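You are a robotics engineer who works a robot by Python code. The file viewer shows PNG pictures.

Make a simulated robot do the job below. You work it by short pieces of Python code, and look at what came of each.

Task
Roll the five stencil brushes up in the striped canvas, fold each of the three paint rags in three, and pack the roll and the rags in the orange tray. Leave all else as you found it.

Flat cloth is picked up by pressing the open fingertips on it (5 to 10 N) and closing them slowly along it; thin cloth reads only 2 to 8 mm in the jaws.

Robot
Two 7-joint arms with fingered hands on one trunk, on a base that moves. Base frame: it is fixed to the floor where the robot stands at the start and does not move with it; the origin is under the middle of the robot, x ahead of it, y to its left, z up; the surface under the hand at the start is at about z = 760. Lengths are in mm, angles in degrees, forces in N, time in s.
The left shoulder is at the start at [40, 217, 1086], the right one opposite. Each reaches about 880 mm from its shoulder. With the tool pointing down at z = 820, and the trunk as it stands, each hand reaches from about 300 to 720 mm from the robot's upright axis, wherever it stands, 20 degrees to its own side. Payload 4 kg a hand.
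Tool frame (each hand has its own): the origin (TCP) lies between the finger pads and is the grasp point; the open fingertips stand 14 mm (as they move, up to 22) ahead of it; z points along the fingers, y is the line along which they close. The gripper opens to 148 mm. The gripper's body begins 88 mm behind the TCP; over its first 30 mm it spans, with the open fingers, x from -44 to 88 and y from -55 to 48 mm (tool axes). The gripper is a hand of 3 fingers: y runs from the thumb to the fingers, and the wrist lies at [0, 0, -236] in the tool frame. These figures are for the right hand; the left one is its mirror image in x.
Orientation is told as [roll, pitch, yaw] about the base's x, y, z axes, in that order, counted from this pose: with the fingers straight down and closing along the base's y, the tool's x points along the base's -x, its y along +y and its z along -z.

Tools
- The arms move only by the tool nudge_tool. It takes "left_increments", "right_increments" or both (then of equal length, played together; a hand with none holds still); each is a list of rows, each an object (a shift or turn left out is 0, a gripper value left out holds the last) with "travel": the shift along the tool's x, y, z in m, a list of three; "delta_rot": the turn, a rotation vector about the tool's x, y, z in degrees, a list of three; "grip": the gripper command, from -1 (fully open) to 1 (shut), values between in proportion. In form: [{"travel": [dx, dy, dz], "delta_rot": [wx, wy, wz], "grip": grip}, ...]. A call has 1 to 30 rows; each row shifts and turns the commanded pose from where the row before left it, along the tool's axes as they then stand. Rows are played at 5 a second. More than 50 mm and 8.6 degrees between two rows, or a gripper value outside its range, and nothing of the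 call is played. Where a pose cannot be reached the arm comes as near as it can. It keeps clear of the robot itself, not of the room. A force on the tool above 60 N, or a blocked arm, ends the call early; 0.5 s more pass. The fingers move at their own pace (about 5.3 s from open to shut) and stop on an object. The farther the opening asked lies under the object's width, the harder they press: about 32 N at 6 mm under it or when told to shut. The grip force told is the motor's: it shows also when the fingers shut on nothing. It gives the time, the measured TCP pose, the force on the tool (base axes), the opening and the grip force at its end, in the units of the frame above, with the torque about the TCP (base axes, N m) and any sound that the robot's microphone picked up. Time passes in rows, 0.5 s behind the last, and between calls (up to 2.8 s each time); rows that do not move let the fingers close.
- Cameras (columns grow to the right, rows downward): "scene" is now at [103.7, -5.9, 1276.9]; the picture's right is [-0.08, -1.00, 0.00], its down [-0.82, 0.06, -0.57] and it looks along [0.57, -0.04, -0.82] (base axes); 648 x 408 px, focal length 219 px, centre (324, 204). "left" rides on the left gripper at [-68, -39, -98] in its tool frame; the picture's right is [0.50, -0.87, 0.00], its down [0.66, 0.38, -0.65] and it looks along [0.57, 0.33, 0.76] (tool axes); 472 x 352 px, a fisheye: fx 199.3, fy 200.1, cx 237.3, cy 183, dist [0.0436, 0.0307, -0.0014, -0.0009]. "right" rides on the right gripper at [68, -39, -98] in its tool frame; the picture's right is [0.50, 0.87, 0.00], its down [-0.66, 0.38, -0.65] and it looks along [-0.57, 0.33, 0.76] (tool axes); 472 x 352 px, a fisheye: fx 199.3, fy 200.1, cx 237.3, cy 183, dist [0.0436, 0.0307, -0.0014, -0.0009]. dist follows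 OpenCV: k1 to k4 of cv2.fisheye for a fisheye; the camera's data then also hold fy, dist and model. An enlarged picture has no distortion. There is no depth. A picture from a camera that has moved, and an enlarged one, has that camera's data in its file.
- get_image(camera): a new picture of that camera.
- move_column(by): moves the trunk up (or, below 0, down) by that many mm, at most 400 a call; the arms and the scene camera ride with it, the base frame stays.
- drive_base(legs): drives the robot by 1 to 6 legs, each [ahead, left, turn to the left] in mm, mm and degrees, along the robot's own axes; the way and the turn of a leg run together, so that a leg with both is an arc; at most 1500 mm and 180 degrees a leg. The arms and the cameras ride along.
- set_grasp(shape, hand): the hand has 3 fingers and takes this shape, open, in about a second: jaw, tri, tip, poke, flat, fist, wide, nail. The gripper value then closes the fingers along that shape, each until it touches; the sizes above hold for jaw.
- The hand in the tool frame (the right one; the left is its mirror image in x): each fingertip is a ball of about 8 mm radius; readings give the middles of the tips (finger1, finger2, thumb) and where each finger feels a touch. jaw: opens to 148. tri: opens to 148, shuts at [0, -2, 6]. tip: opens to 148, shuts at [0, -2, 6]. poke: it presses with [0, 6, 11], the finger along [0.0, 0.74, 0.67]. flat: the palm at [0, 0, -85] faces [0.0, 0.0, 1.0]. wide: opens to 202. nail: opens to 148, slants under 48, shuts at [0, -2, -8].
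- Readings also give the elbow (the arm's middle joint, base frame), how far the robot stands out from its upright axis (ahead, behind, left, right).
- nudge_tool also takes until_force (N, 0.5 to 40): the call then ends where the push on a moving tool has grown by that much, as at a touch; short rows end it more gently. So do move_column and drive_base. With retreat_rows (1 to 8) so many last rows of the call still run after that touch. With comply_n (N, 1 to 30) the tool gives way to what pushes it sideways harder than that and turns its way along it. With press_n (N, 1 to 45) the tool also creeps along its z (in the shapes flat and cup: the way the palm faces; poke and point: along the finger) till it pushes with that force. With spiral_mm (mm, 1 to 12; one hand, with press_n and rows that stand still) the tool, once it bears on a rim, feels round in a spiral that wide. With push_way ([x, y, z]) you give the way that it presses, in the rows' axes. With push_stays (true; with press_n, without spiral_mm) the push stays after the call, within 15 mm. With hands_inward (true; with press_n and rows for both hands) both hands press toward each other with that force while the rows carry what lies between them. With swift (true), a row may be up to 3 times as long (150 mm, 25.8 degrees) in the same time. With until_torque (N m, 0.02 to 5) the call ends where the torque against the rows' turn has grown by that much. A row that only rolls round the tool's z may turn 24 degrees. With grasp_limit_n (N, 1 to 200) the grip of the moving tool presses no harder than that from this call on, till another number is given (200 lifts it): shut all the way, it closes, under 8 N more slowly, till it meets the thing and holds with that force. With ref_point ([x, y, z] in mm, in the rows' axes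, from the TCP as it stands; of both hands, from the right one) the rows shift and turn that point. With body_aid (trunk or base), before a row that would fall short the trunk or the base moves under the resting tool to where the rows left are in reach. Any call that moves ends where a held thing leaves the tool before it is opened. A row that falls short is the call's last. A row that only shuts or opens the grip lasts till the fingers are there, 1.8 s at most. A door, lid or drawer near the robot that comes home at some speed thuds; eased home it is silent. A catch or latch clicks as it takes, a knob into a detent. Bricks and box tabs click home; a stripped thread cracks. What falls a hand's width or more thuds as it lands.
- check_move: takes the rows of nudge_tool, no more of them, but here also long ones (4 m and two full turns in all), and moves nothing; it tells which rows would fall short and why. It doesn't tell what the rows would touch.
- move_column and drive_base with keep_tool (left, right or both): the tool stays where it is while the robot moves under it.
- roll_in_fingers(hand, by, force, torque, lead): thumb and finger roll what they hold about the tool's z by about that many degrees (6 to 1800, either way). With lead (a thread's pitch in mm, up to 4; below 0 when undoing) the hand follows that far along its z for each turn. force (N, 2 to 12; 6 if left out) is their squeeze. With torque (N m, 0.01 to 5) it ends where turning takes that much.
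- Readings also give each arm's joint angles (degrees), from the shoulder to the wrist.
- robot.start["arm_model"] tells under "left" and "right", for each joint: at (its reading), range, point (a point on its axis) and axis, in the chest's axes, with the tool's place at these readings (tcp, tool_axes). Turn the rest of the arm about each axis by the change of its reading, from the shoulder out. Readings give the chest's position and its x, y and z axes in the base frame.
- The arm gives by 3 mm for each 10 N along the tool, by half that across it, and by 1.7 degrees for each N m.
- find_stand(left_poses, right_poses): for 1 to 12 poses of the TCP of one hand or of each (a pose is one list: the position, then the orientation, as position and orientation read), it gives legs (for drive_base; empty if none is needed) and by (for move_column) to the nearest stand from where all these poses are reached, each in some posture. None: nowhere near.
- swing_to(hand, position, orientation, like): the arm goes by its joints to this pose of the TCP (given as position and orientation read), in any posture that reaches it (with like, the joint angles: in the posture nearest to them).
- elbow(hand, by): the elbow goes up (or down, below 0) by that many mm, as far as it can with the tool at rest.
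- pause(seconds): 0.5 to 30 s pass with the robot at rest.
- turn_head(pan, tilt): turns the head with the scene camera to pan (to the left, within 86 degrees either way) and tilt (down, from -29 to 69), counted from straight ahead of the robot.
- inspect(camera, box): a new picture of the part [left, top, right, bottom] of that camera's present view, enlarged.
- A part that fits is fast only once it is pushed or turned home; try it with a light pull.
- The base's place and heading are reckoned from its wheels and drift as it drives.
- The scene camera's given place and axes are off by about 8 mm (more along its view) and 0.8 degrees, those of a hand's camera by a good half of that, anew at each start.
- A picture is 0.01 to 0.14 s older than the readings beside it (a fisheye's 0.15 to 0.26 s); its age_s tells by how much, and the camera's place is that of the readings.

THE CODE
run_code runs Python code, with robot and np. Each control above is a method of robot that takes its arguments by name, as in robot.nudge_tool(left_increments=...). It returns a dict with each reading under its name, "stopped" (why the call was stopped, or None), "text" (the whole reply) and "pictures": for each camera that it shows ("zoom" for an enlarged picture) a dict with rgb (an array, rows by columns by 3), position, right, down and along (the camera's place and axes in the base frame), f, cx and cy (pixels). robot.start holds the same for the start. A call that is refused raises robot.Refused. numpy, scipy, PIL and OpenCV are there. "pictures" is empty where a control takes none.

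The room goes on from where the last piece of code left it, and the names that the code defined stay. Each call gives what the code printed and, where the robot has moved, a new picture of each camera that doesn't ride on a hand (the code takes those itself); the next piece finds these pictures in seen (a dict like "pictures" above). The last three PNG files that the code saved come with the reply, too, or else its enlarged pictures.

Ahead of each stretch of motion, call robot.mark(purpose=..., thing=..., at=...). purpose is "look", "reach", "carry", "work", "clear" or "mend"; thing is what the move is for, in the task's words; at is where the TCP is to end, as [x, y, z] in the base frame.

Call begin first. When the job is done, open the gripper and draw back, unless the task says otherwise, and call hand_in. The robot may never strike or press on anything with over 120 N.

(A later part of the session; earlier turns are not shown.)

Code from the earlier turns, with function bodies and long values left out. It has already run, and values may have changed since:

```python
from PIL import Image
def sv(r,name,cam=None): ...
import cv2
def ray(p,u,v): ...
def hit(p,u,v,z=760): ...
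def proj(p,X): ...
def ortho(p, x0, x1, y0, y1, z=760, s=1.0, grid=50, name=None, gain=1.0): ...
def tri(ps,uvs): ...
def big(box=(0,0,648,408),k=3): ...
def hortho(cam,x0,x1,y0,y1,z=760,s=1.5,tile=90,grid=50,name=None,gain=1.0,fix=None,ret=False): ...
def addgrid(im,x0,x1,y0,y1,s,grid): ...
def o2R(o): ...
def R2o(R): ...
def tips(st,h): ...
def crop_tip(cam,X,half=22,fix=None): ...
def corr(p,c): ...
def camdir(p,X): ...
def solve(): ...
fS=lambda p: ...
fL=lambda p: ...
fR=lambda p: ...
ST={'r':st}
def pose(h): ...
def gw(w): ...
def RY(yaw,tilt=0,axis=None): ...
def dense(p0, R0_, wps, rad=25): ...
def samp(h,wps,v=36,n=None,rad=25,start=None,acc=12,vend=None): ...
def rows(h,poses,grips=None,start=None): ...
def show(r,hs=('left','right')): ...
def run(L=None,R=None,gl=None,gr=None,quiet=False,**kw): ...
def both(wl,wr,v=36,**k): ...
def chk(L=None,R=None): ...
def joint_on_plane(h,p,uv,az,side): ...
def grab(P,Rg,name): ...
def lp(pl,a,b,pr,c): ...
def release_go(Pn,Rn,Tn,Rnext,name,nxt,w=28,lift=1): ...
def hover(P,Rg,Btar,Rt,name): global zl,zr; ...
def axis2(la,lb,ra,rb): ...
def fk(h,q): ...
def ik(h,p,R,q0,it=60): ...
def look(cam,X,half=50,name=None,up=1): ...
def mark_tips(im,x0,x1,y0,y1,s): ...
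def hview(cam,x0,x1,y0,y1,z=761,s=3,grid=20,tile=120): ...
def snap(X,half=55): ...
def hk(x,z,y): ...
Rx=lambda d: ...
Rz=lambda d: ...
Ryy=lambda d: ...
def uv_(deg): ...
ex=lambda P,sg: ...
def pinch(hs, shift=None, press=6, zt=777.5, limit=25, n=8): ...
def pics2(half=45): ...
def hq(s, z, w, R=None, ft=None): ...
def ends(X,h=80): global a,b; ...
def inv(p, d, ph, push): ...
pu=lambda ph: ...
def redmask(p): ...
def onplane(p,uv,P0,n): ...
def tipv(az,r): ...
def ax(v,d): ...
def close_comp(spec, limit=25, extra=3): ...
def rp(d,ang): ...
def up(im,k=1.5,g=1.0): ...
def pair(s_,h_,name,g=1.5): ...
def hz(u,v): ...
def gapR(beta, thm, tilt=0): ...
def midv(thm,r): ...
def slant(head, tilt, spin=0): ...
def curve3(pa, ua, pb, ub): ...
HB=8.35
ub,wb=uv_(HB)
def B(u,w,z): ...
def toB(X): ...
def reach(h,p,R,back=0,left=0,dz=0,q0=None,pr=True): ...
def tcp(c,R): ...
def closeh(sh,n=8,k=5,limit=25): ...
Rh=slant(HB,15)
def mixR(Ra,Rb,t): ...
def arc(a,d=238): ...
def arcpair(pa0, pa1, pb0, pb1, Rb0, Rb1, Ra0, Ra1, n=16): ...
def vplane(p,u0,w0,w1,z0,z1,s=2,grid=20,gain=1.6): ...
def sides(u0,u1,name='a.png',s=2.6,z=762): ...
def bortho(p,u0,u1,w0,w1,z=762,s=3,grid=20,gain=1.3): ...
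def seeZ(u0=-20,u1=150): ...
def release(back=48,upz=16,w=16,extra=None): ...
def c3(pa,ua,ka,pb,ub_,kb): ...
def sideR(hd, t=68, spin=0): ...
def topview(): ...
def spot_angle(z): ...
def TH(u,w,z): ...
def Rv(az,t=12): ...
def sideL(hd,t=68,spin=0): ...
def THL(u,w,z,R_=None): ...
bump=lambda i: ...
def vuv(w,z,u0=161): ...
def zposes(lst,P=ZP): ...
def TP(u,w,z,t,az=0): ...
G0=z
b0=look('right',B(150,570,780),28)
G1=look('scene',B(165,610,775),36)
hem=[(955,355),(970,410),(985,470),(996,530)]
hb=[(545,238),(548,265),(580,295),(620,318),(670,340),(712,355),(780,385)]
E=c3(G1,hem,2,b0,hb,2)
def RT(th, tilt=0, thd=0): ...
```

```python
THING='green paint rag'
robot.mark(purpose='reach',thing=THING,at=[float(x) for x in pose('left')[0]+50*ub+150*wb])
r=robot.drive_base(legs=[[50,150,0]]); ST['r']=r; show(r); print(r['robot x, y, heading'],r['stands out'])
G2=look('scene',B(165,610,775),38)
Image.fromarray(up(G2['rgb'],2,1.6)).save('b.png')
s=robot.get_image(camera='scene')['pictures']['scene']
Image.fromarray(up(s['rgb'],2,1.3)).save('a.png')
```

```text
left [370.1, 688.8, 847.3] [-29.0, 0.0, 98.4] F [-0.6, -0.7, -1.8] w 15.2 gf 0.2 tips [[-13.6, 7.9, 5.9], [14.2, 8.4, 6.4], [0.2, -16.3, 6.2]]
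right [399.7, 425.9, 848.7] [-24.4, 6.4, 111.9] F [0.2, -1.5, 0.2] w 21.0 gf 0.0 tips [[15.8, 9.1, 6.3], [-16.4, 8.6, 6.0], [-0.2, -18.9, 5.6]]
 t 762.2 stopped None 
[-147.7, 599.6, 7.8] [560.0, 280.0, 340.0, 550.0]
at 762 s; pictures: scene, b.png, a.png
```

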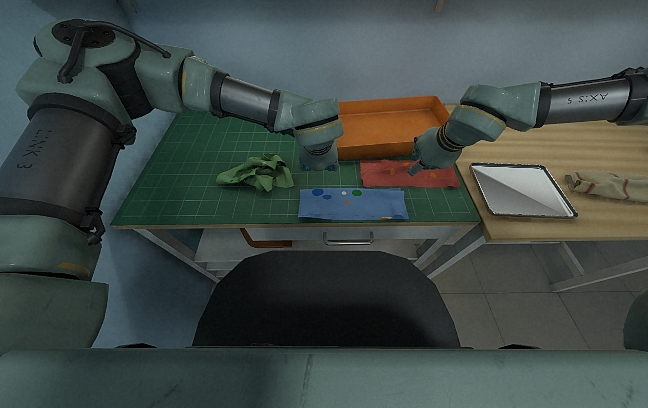

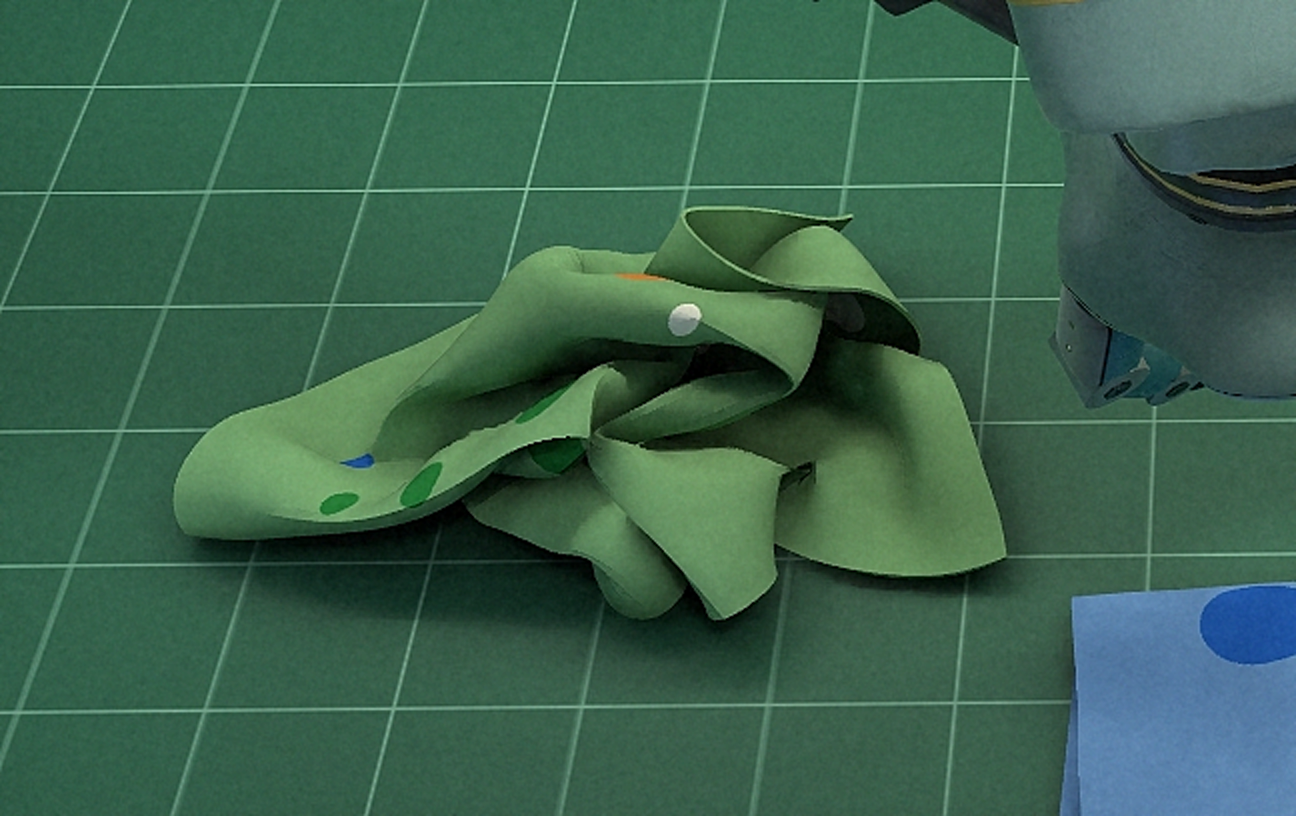

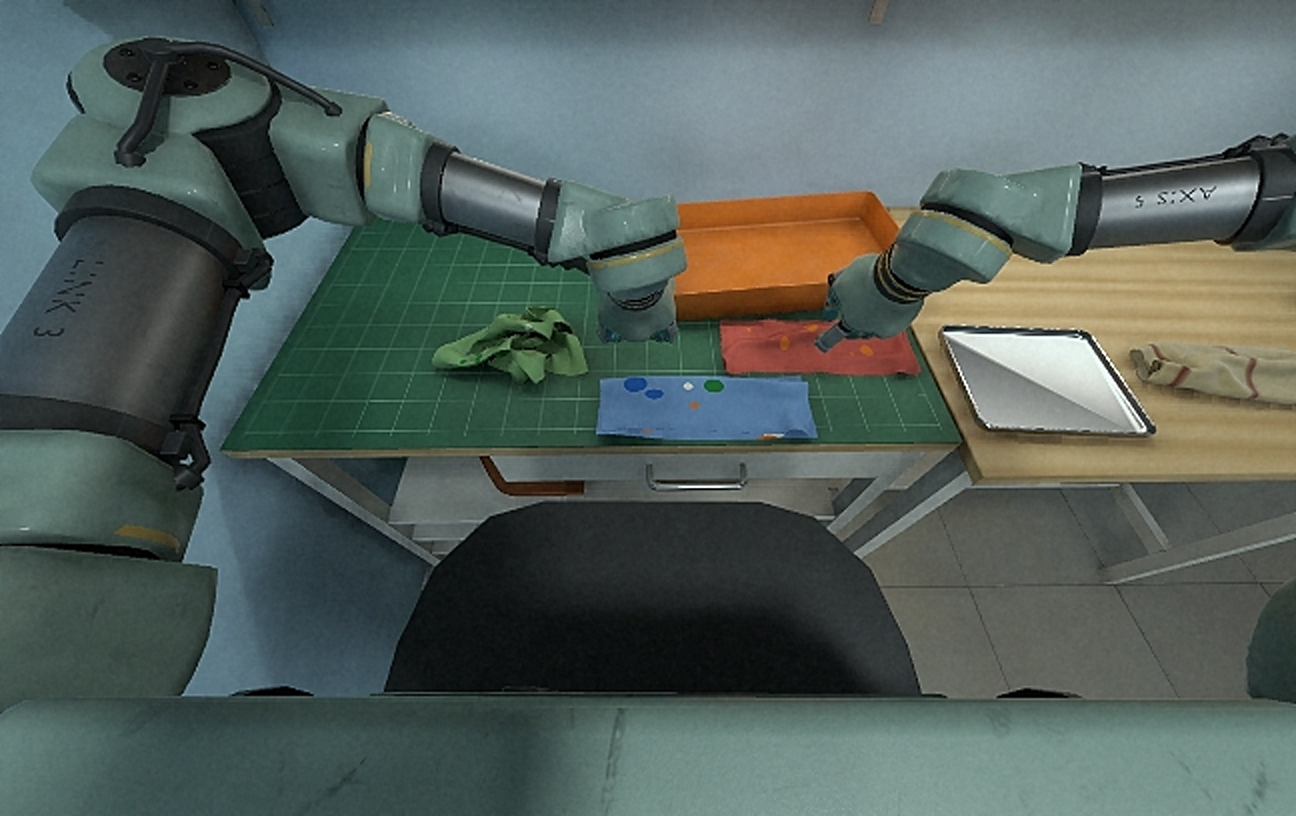

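```python
RL=RT(-130,10,0); RR=RT(-120,8,90)
robot.mark(purpose='reach',thing=THING,at=[float(x) for x in B(222,577,872)])
L,R=both([(B(180,500,878),mixR(pose('left')[1],RL,0.5)),(B(222,577,872),RL)],[(B(128,410,850),RR)],v=35)
print(len(L))
t=chk(L,R)
if 'every row' in t:
    r=run(L,R,gl=gw(30),gr=gw(34)); print(r['stands out'],r['left_elbow'])
    a1=look('left',B(220,575,795),60); b1=look('right',B(140,530,768),60)
    Image.fromarray(up(a1['rgb'],2,1.2)).save('a.png');Image.fromarray(up(b1['rgb'],2,1.2)).save('b.png')
```

```text
23
every row is in reach
left fingertips at the last pose, as now bent (base frame): [[451.0, 842.0, 869.0], [427.0, 857.0, 865.0], [427.0, 829.0, 865.0]]
right fingertips at the last pose, as now bent (base frame): [[353.0, 680.0, 847.0], [382.0, 668.0, 844.0], [357.0, 648.0, 842.0]]
left [434.1, 842.2, 872.3] [6.4, -7.6, -32.0] F [-0.4, -1.2, -1.1] w 29.8 gf 0.1 tips [[-19.6, 11.4, 5.3], [20.2, 11.7, 6.5], [-0.3, -23.3, 6.6]]
right [364.2, 665.1, 850.5] [7.0, 3.9, -21.5] F [-0.7, -1.2, -0.7] w 33.6 gf 0.0 tips [[22.0, 13.2, 6.1], [-21.3, 12.3, 6.3], [-0.4, -25.5, 5.7]]
 t 768.0 stopped None {"left joints allow a turn about the tool's z of": [70.0, -300.0], "right joints allow a turn about the tool's z of": [40.0, -330.0]}
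[670.0, 280.0, 420.0, 360.0] [171.0, 992.0, 1188.0]
at 768 s; pictures: scene, a.png, b.png
```

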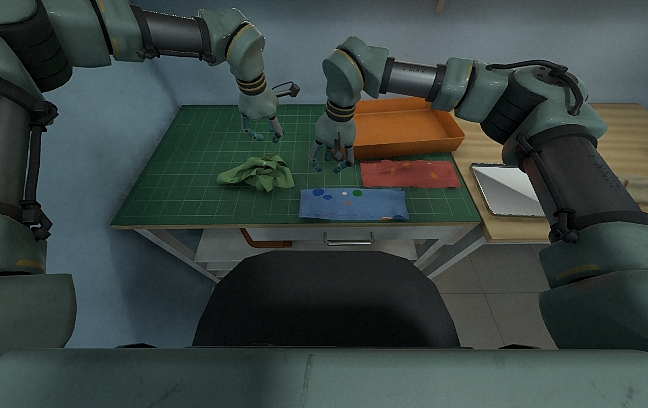

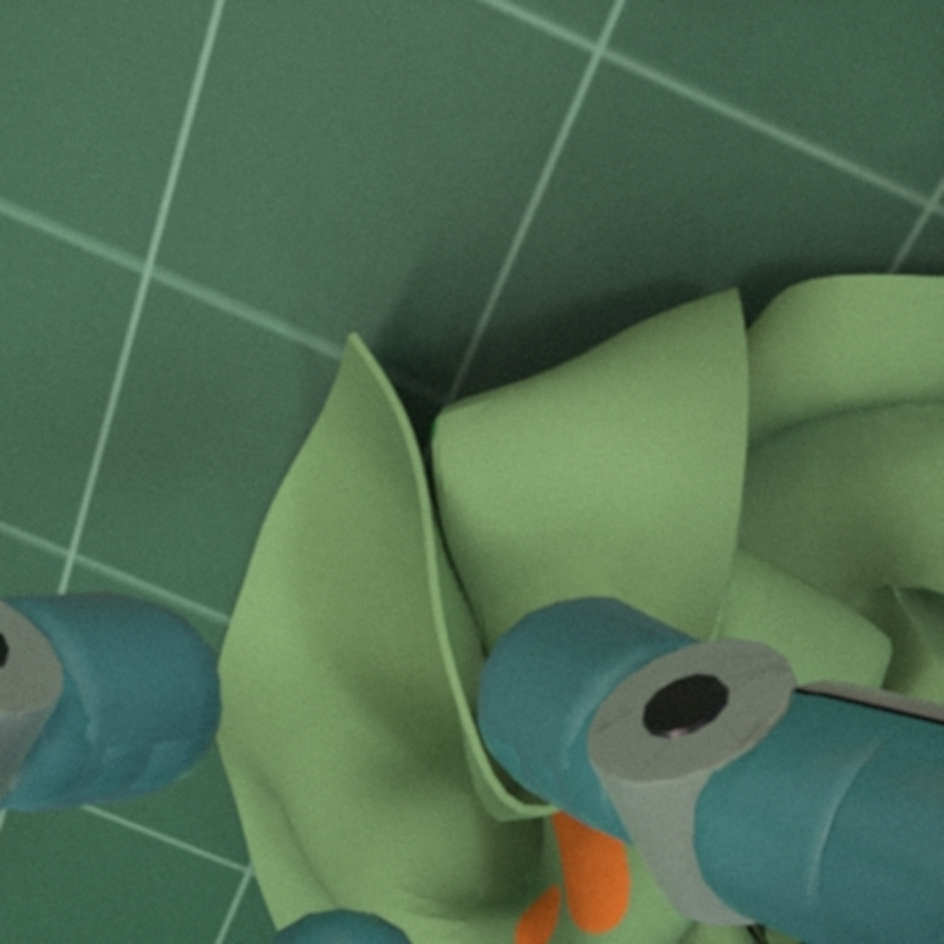

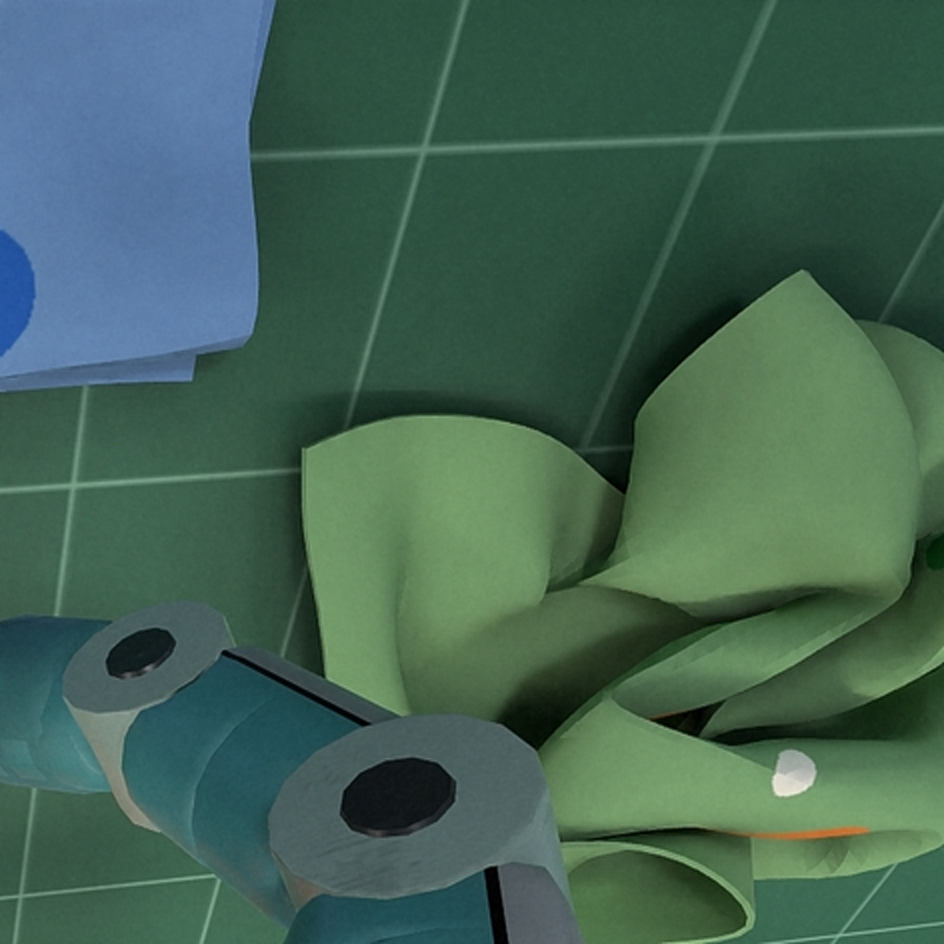

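```python
print(toB(a1['position']),toB(b1['position']))
for nm,ps,uv in [('B',[G2,a1],[(852,216),(352,335)]),('B',[G2,a1,b0],[(852,216),(352,335),(330,150)]),('B',[a1,b0],[(352,335),(330,150)]),('A',[G2,b1],[(1005,557),(303,450)]),('C',[G2,b1],[(722,619),(805,271)]),('white',[G2,b1],[(685,319),(794,773)]),('loop',[G2,b1],[(686,213),(752,920)])]:
    X,e=tri(ps,[np.array(x)/2 for x in uv]); print(nm,toB(X).round(1),e)
hG=[(852,216),(835,217),(810,214),(780,209),(740,207),(705,207),(686,212),(690,232),(720,262),(760,286),(800,291),(850,290),(880,298),(905,318),(920,345)]
hA=[(352,335),(380,375),(408,425),(425,500),(435,600),(460,700),(490,780),(520,808),(555,812)]
print('top hem'); E=c3(a1,hA,2,G2,hG[:10],2)
print('hump front hem'); 
E=c3(a1,[(738,292),(747,380),(742,520),(720,630)],2,G2,hG[9:],2)
print('edge 2'); E=c3(b1,[(303,450),(360,425),(430,414),(520,425),(570,448),(622,492)],2,G2,[(1005,557),(960,573),(900,576),(840,567),(778,545)],2)
print('edge 1'); E=c3(b1,[(303,450),(303,510),(315,590),(326,680)],2,G2,[(1005,557),(995,505),(975,440),(958,395),(943,365)],2)
for q in [(300,445),(260,540),(222,660),(225,770),(270,900)]: print(toB(hit(a1,q[0]/2,q[1]/2,762)).round())
a2=look('left',B(220,590,795),110); Image.fromarray(up(a2['rgb'],2,1.2)).save('a.png')
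Image.fromarray(bortho(b1,80,200,470,620,z=765,s=6)).save('b.png')
```

```text
[235.18055972 504.12763615 974.52993964] [ 48.98011799 399.52832624 950.70196627]
B [243.1 562.7 777. ] [array([-0.2, -0.1]), array([ 0.2, -0.5])]
B [243.1 563.2 774.5] [array([-0.3,  3. ]), array([ 0.8, -1.2]), array([-5.1, -0.2])]
B [242.7 564.2 772.7] [array([1.7, 1.4]), array([-0.6, -1.1])]
A [120.4 509.2 766.4] [array([0.3, 0.4]), array([0.5, 0.6])]
C [ 92.5 581.  776.4] [array([ 0., -0.]), array([ 0., -0.])]
white [166.1 593.1 812.5] [array([0.1, 0.2]), array([0.1, 0.3])]
loop [195.8 595.1 821.2] [array([0.1, 2.2]), array([0.5, 3.2])]
top hem
[[243.0, 563.0, 777.0], [237.0, 565.0, 782.0], [231.0, 567.0, 788.0], [225.0, 573.0, 795.0], [219.0, 582.0, 803.0], [211.0, 591.0, 811.0], [203.0, 597.0, 815.0], [199.0, 596.0, 821.0], [195.0, 593.0, 824.0]]
hump front hem
[[197.0, 539.0, 770.0], [194.0, 544.0, 789.0], [188.0, 557.0, 801.0], [184.0, 569.0, 805.0]]
edge 2
[[120.0, 509.0, 766.0], [116.0, 518.0, 767.0], [116.0, 532.0, 765.0], [119.0, 551.0, 764.0], [124.0, 564.0, 763.0], [129.0, 574.0, 766.0]]
edge 1
[[120.0, 509.0, 766.0], [131.0, 512.0, 767.0], [144.0, 516.0, 772.0], [162.0, 522.0, 775.0]]
[245. 586. 762.]
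[246. 604. 762.]
[245. 627. 762.]
[237. 649. 762.]
[220. 673. 762.]
at 768 s; pictures: a.png, b.png
```

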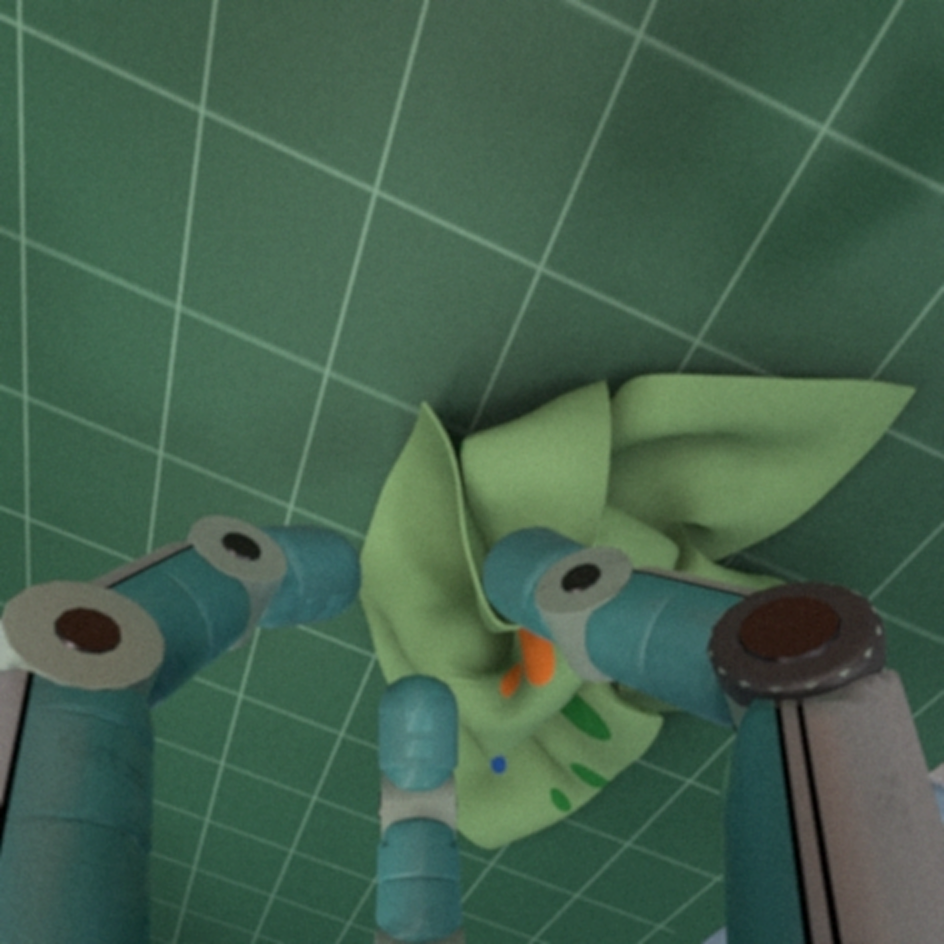

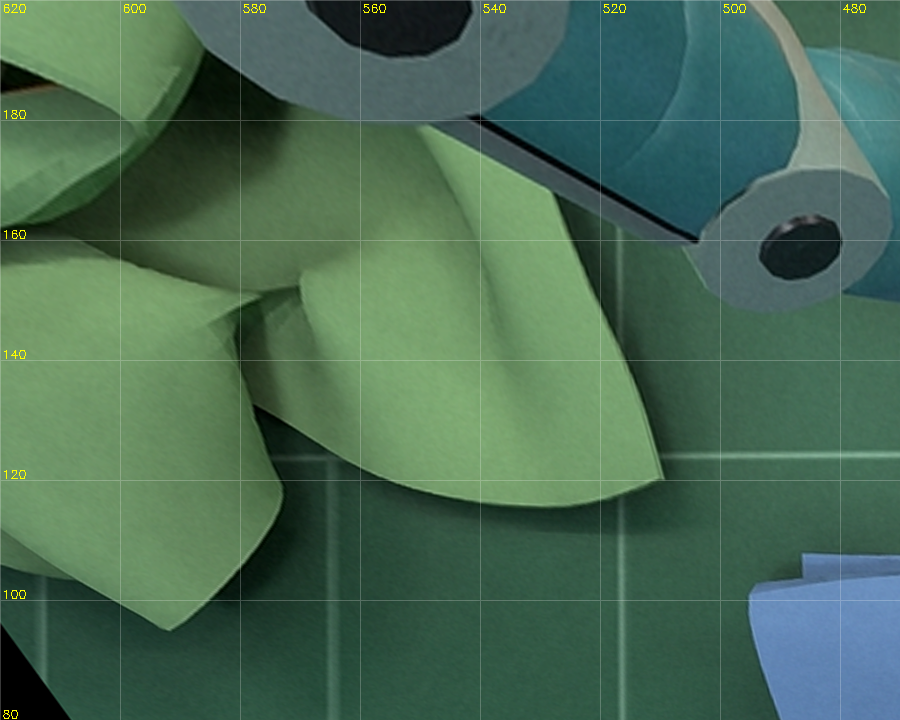

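```python
c1=look('scene',B(115,590,778),18); c2=look('right',B(115,590,778),36)
Image.fromarray(up(c1['rgb'],2,1.9)).save('a.png');Image.fromarray(up(c2['rgb'],2,1.4)).save('b.png')
c3_=look('left',B(225,570,785),32); Image.fromarray(up(c3_['rgb'],2,1.4)).save('c.png')
```

```text
at 768 s; pictures: a.png, b.png, c.png
```

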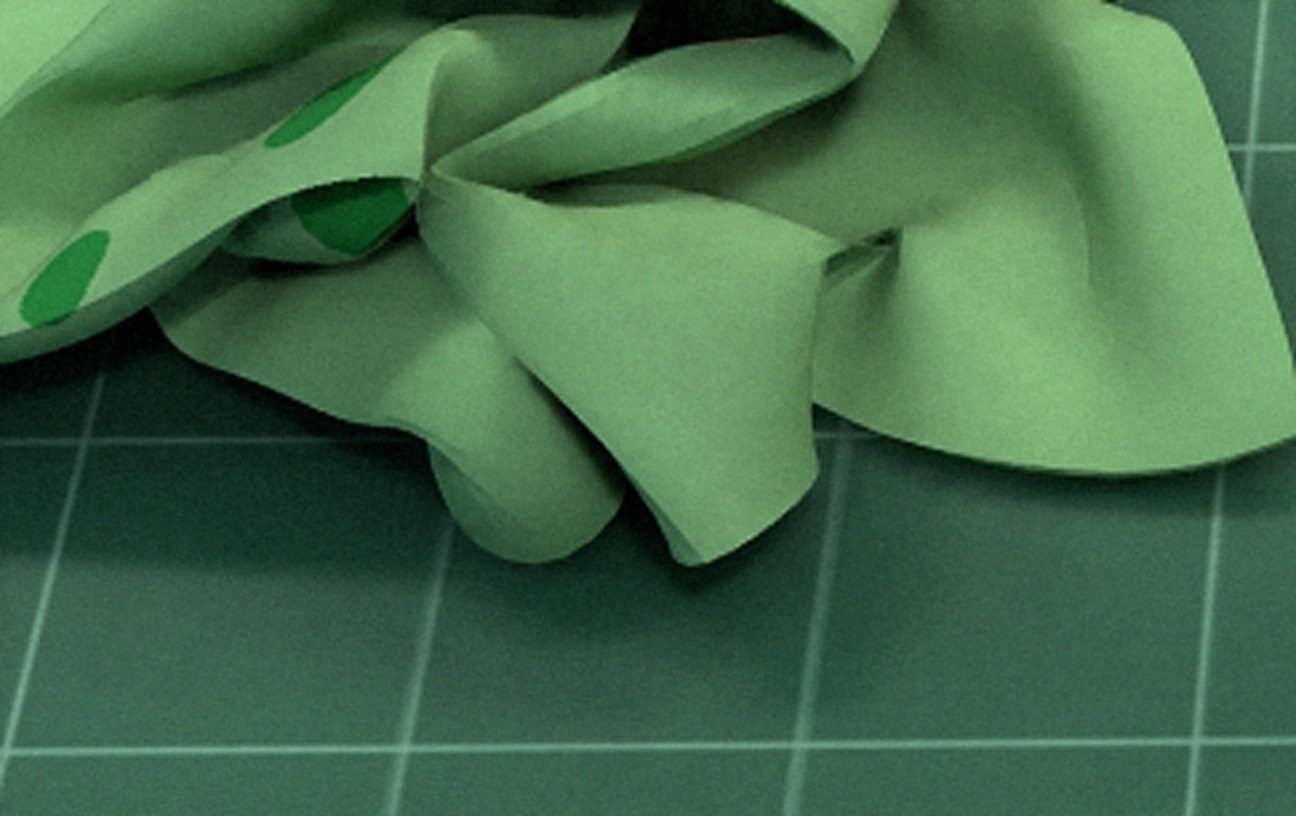

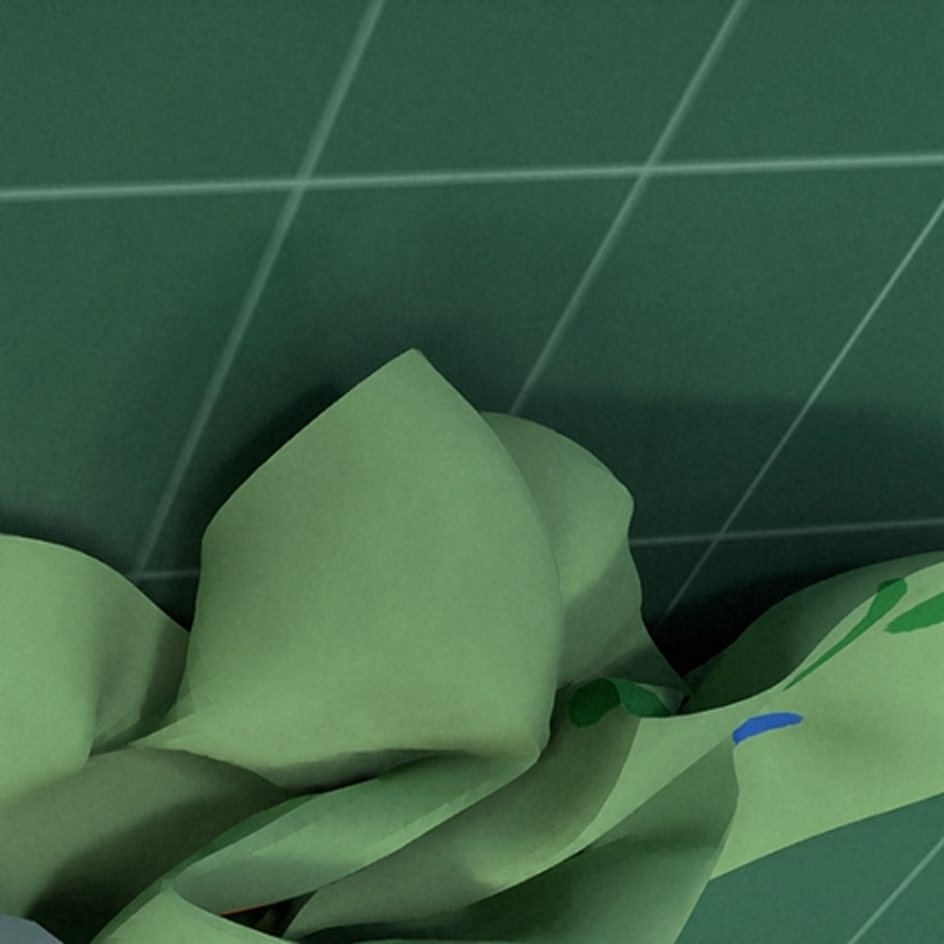

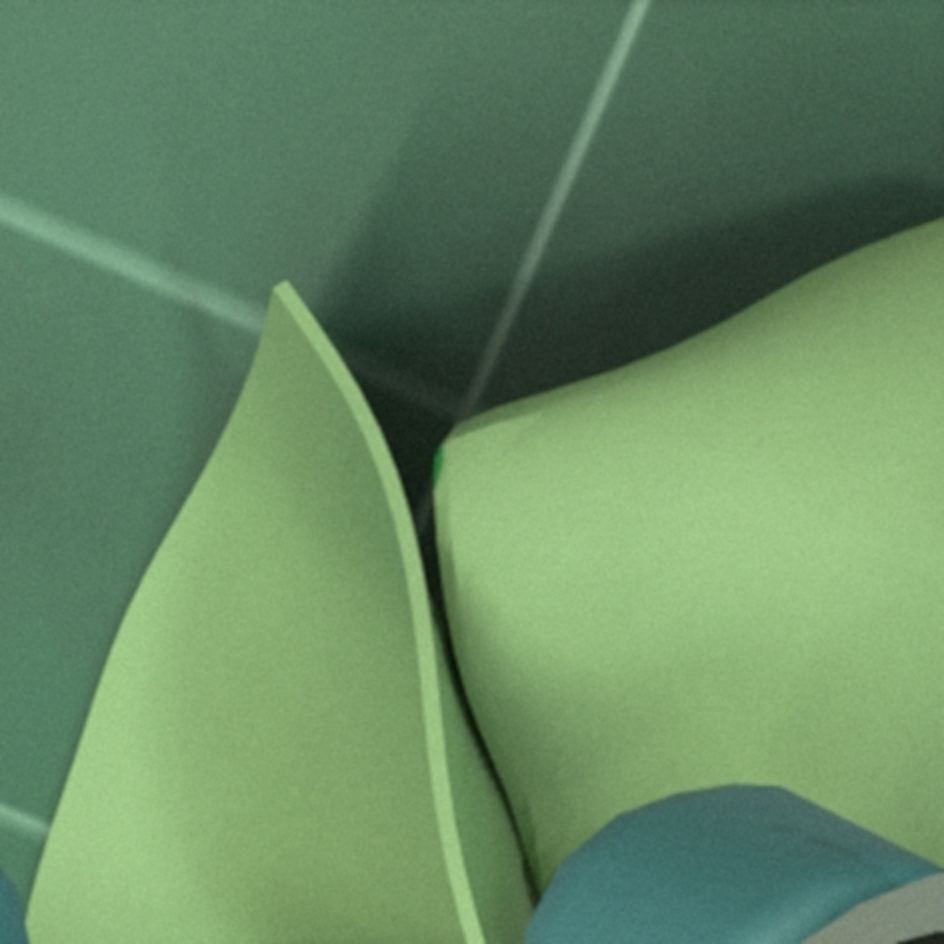

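```python
for q in [(455,432),(437,470),(440,570),(470,730),(530,880),(600,375),(750,310),(940,220)]:
    print(q,[toB(hit(c3_,q[0]/2,q[1]/2,zz)).round()[:2].tolist() for zz in (770,785,800)])
print(toB(tri([c3_,G2],[np.array((450,440))/2,np.array((832,228))/2])[0]),tri([c3_,G2],[np.array((450,440))/2,np.array((832,228))/2])[1])
RLb=RT(-160,3,0); th=tipv(-90,23.3)
def thumbat(u,w,z,R=None): 
    R=RLb if R is None else R; return (B(u,w,z)-R@th,R)
path=[(228,551,800),(228,551,776),(228,570,776),(229,587,780)]
def overlay(p,pts,k=2,g=1.3,r=8):
    im=up(p['rgb'],k,g).copy()
    for X in pts:
        uv=proj(p,X)[0]*k; d=(X-np.array(p['position']))@np.array(p['along']); cv2.circle(im,(int(uv[0]),int(uv[1])),int(r*p['f']/d*k),(255,0,0),1)
    return im
P=[B(*q) for q in path[1:]]; p_,R_=thumbat(*path[-1]); P+=[p_+R_@tipv(a,23.3) for a in (30,150)]
Image.fromarray(overlay(a1,P)).save('a.png'); Image.fromarray(overlay(b0,P)).save('b.png')
L=samp('left',[thumbat(*q) for q in path],v=20,rad=5); chk(L)
```

```text
(455, 432) [[227.0, 570.0], [228.0, 565.0], [228.0, 560.0]]
(437, 470) [[227.0, 573.0], [228.0, 568.0], [228.0, 563.0]]
(440, 570) [[224.0, 580.0], [225.0, 574.0], [225.0, 569.0]]
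(470, 730) [[216.0, 591.0], [217.0, 585.0], [219.0, 578.0]]
(530, 880) [[206.0, 601.0], [208.0, 594.0], [210.0, 587.0]]
(600, 375) [[219.0, 561.0], [220.0, 557.0], [221.0, 553.0]]
(750, 310) [[211.0, 553.0], [212.0, 549.0], [214.0, 546.0]]
(940, 220) [[201.0, 542.0], [204.0, 539.0], [206.0, 536.0]]
[227.75965696 564.98693949 786.6244658 ] [array([-0.3,  0.7]), array([0.2, 0. ])]
every row is in reach
left fingertips at the last pose, as now bent (base frame): [[478.0, 852.0, 782.0], [460.0, 887.0, 782.0], [438.0, 853.0, 780.0]]
at 768 s; pictures: scene, a.png, b.png
```

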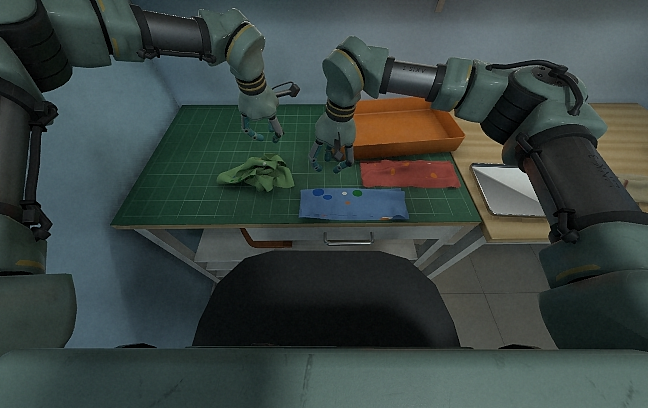

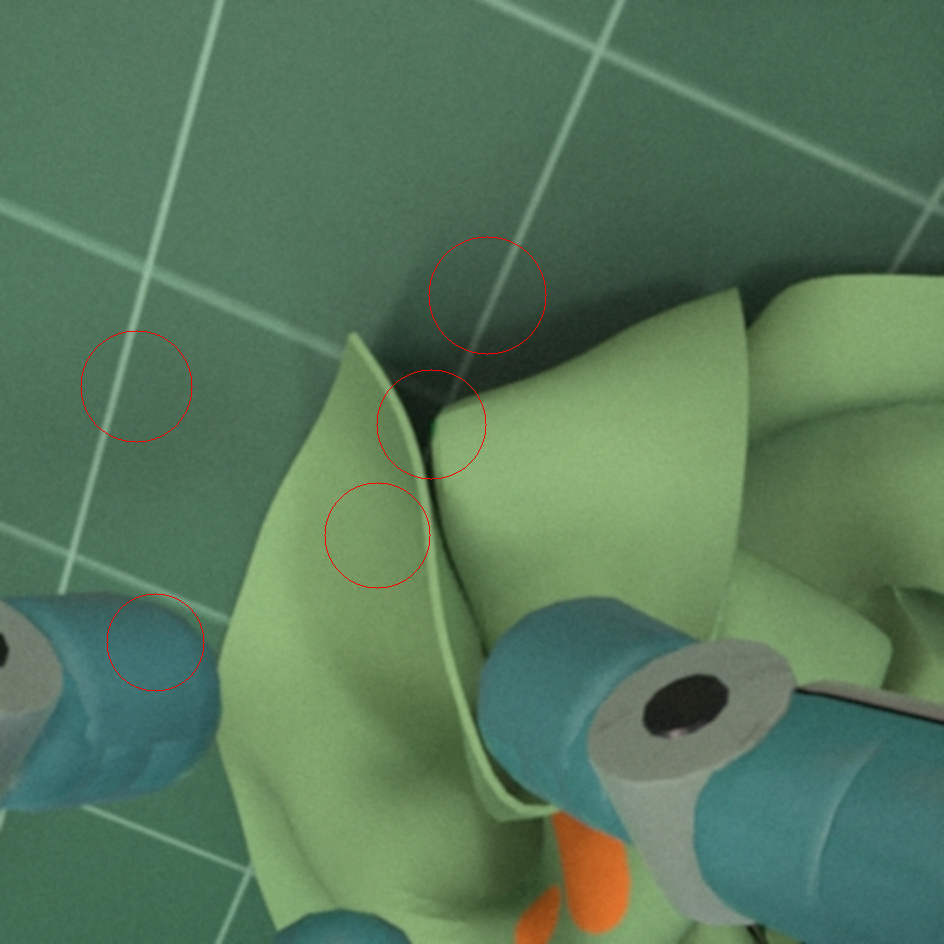

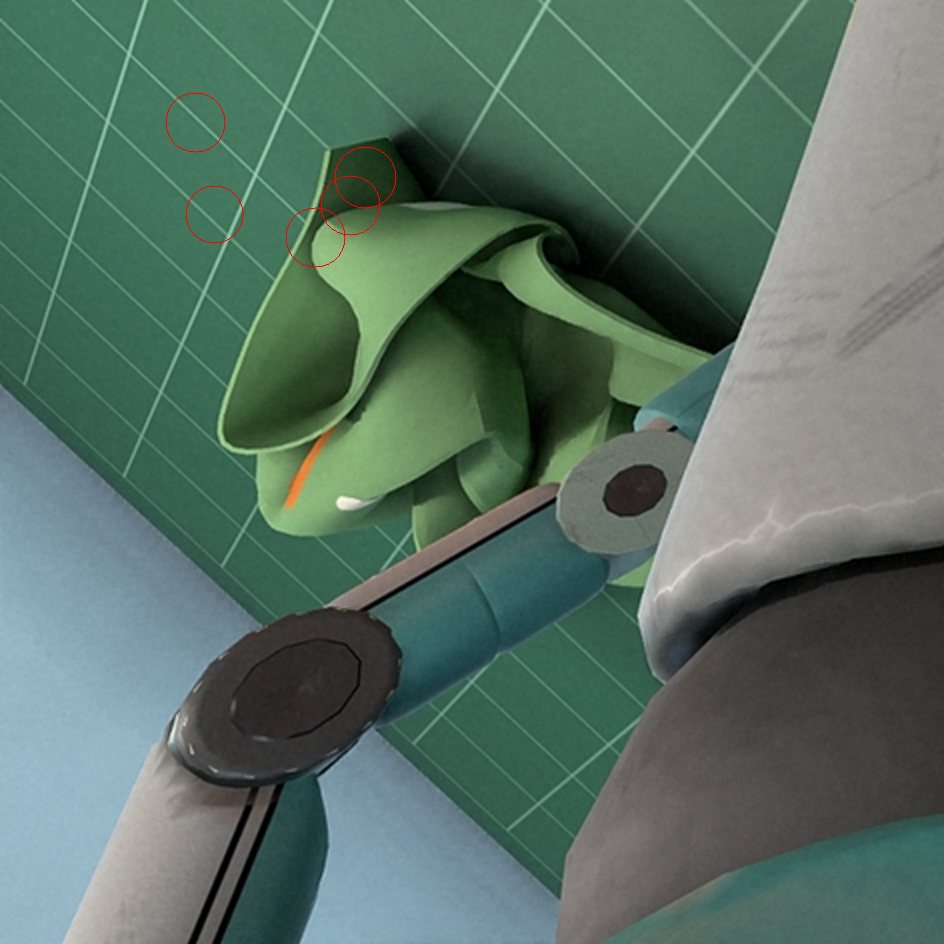

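```python
th=tipv(-90,26)
robot.mark(purpose='reach',thing=THING,at=[float(x) for x in thumbat(235,588,784)[0]])
L=samp('left',[thumbat(199,582,838),thumbat(202,583,804)],v=16,acc=6,rad=10); print(len(L))
if 'every row' in chk(L):
    r=run(L,gl=gw(36)); print([toB(x).round() for x in tips(r,'left')])
    a=look('left',B(215,585,800),55); s=look('scene',B(210,585,800),24); b=look('right',B(210,585,800),40)
    Image.fromarray(up(a['rgb'],2,1.3)).save('a.png');Image.fromarray(up(s['rgb'],2,1.7)).save('b.png');Image.fromarray(up(b['rgb'],2,1.3)).save('c.png')
```

```text
15
every row is in reach
left fingertips at the last pose, as now bent (base frame): [[454.0, 845.0, 806.0], [436.0, 881.0, 805.0], [415.0, 846.0, 804.0]]
left [434.8, 857.8, 810.9] [3.0, -1.0, -61.6] F [-0.3, -1.1, 0.1] w 35.2 gf 0.1 tips [[-22.6, 12.7, 5.9], [22.6, 12.9, 5.6], [0.7, -26.8, 6.2]]
 t 771.3 stopped None {"left joints allow a turn about the tool's z of": [30.0, -310.0]}
[array([246., 575., 806.]), array([231., 618., 806.]), array([201., 584., 803.])]
at 771 s; pictures: scene, a.png, b.png, c.png
```

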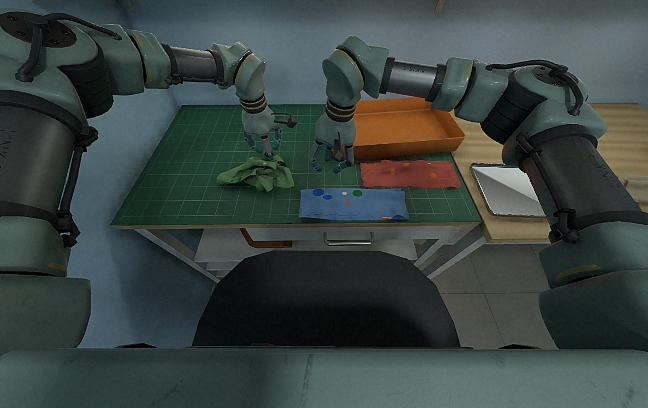

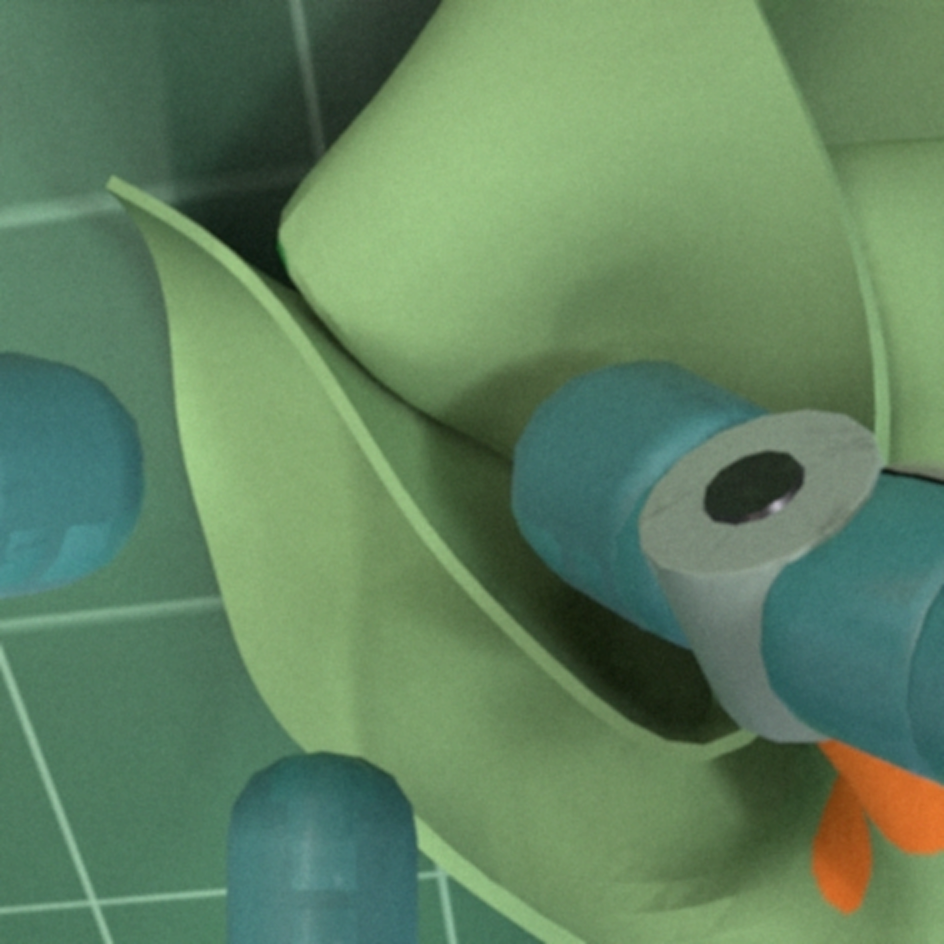

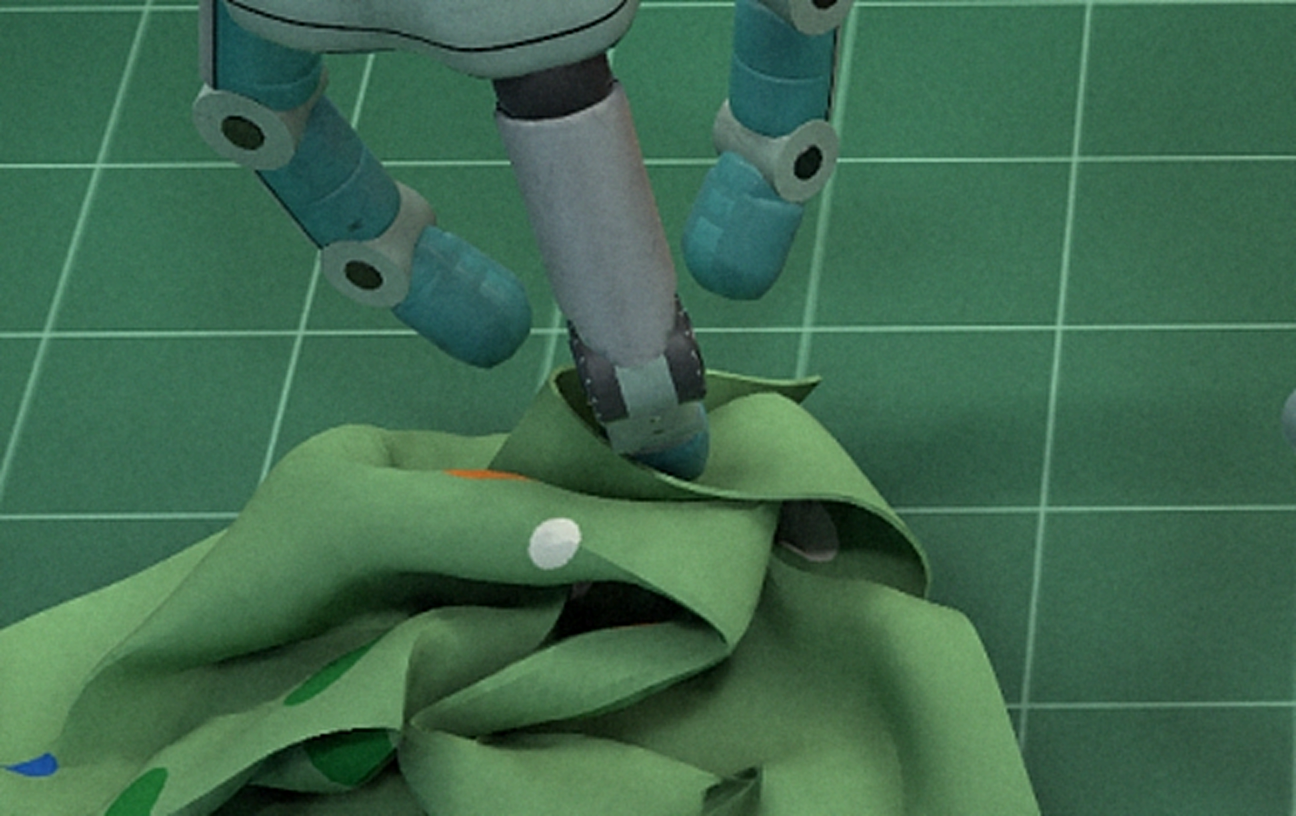

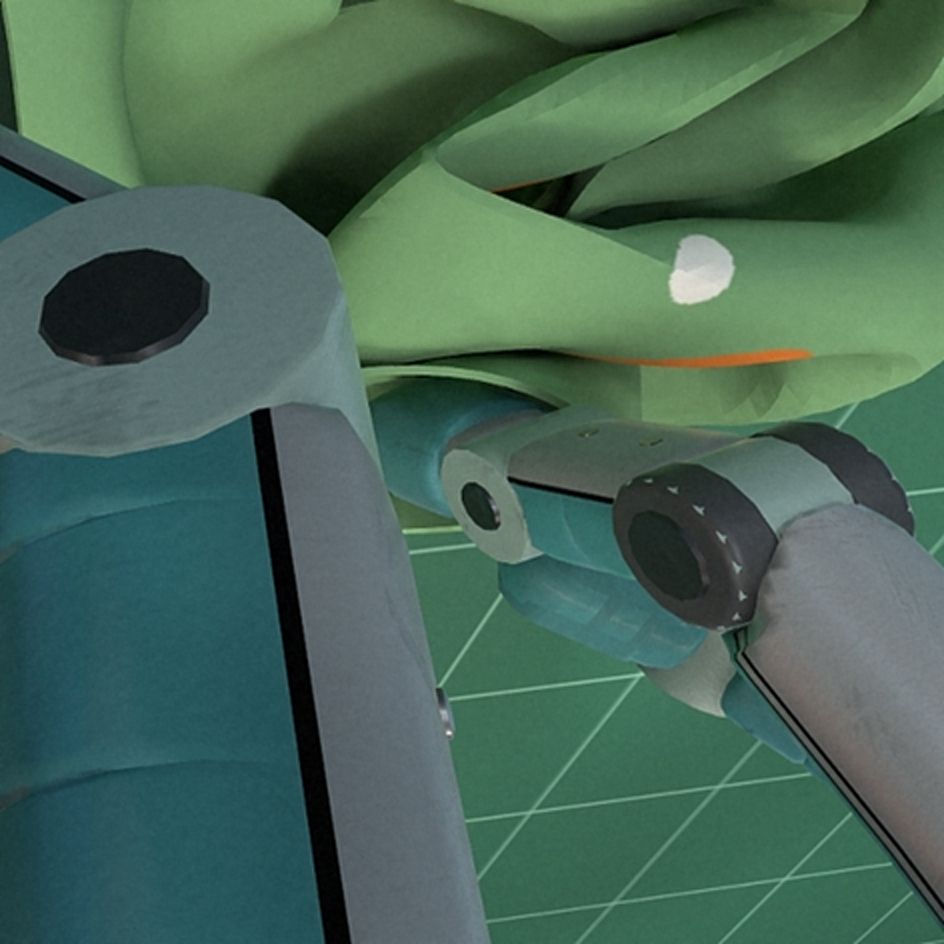

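```python
L=samp('left',[thumbat(214,587,794),thumbat(230,586,783)],v=6,acc=3,rad=8); print(len(L))
r=run(L); print([toB(x).round() for x in tips(r,'left')])
a=look('left',B(235,585,785),55); s=look('scene',B(225,585,790),24)
Image.fromarray(up(a['rgb'],2,1.3)).save('a.png');Image.fromarray(up(s['rgb'],2,1.7)).save('b.png')
```

```text
8
left [462.1, 863.8, 790.3] [2.8, -1.0, -61.6] F [-0.4, -0.7, -0.4] w 35.2 gf 0.2 tips [[-22.6, 12.7, 5.9], [22.6, 12.9, 5.6], [0.7, -26.8, 6.2]]
 t 773.5 stopped None {"left joints allow a turn about the tool's z of": [20.0, -320.0]}
[array([274., 577., 785.]), array([259., 620., 785.]), array([229., 586., 783.])]
at 773 s; pictures: scene, a.png, b.png
```

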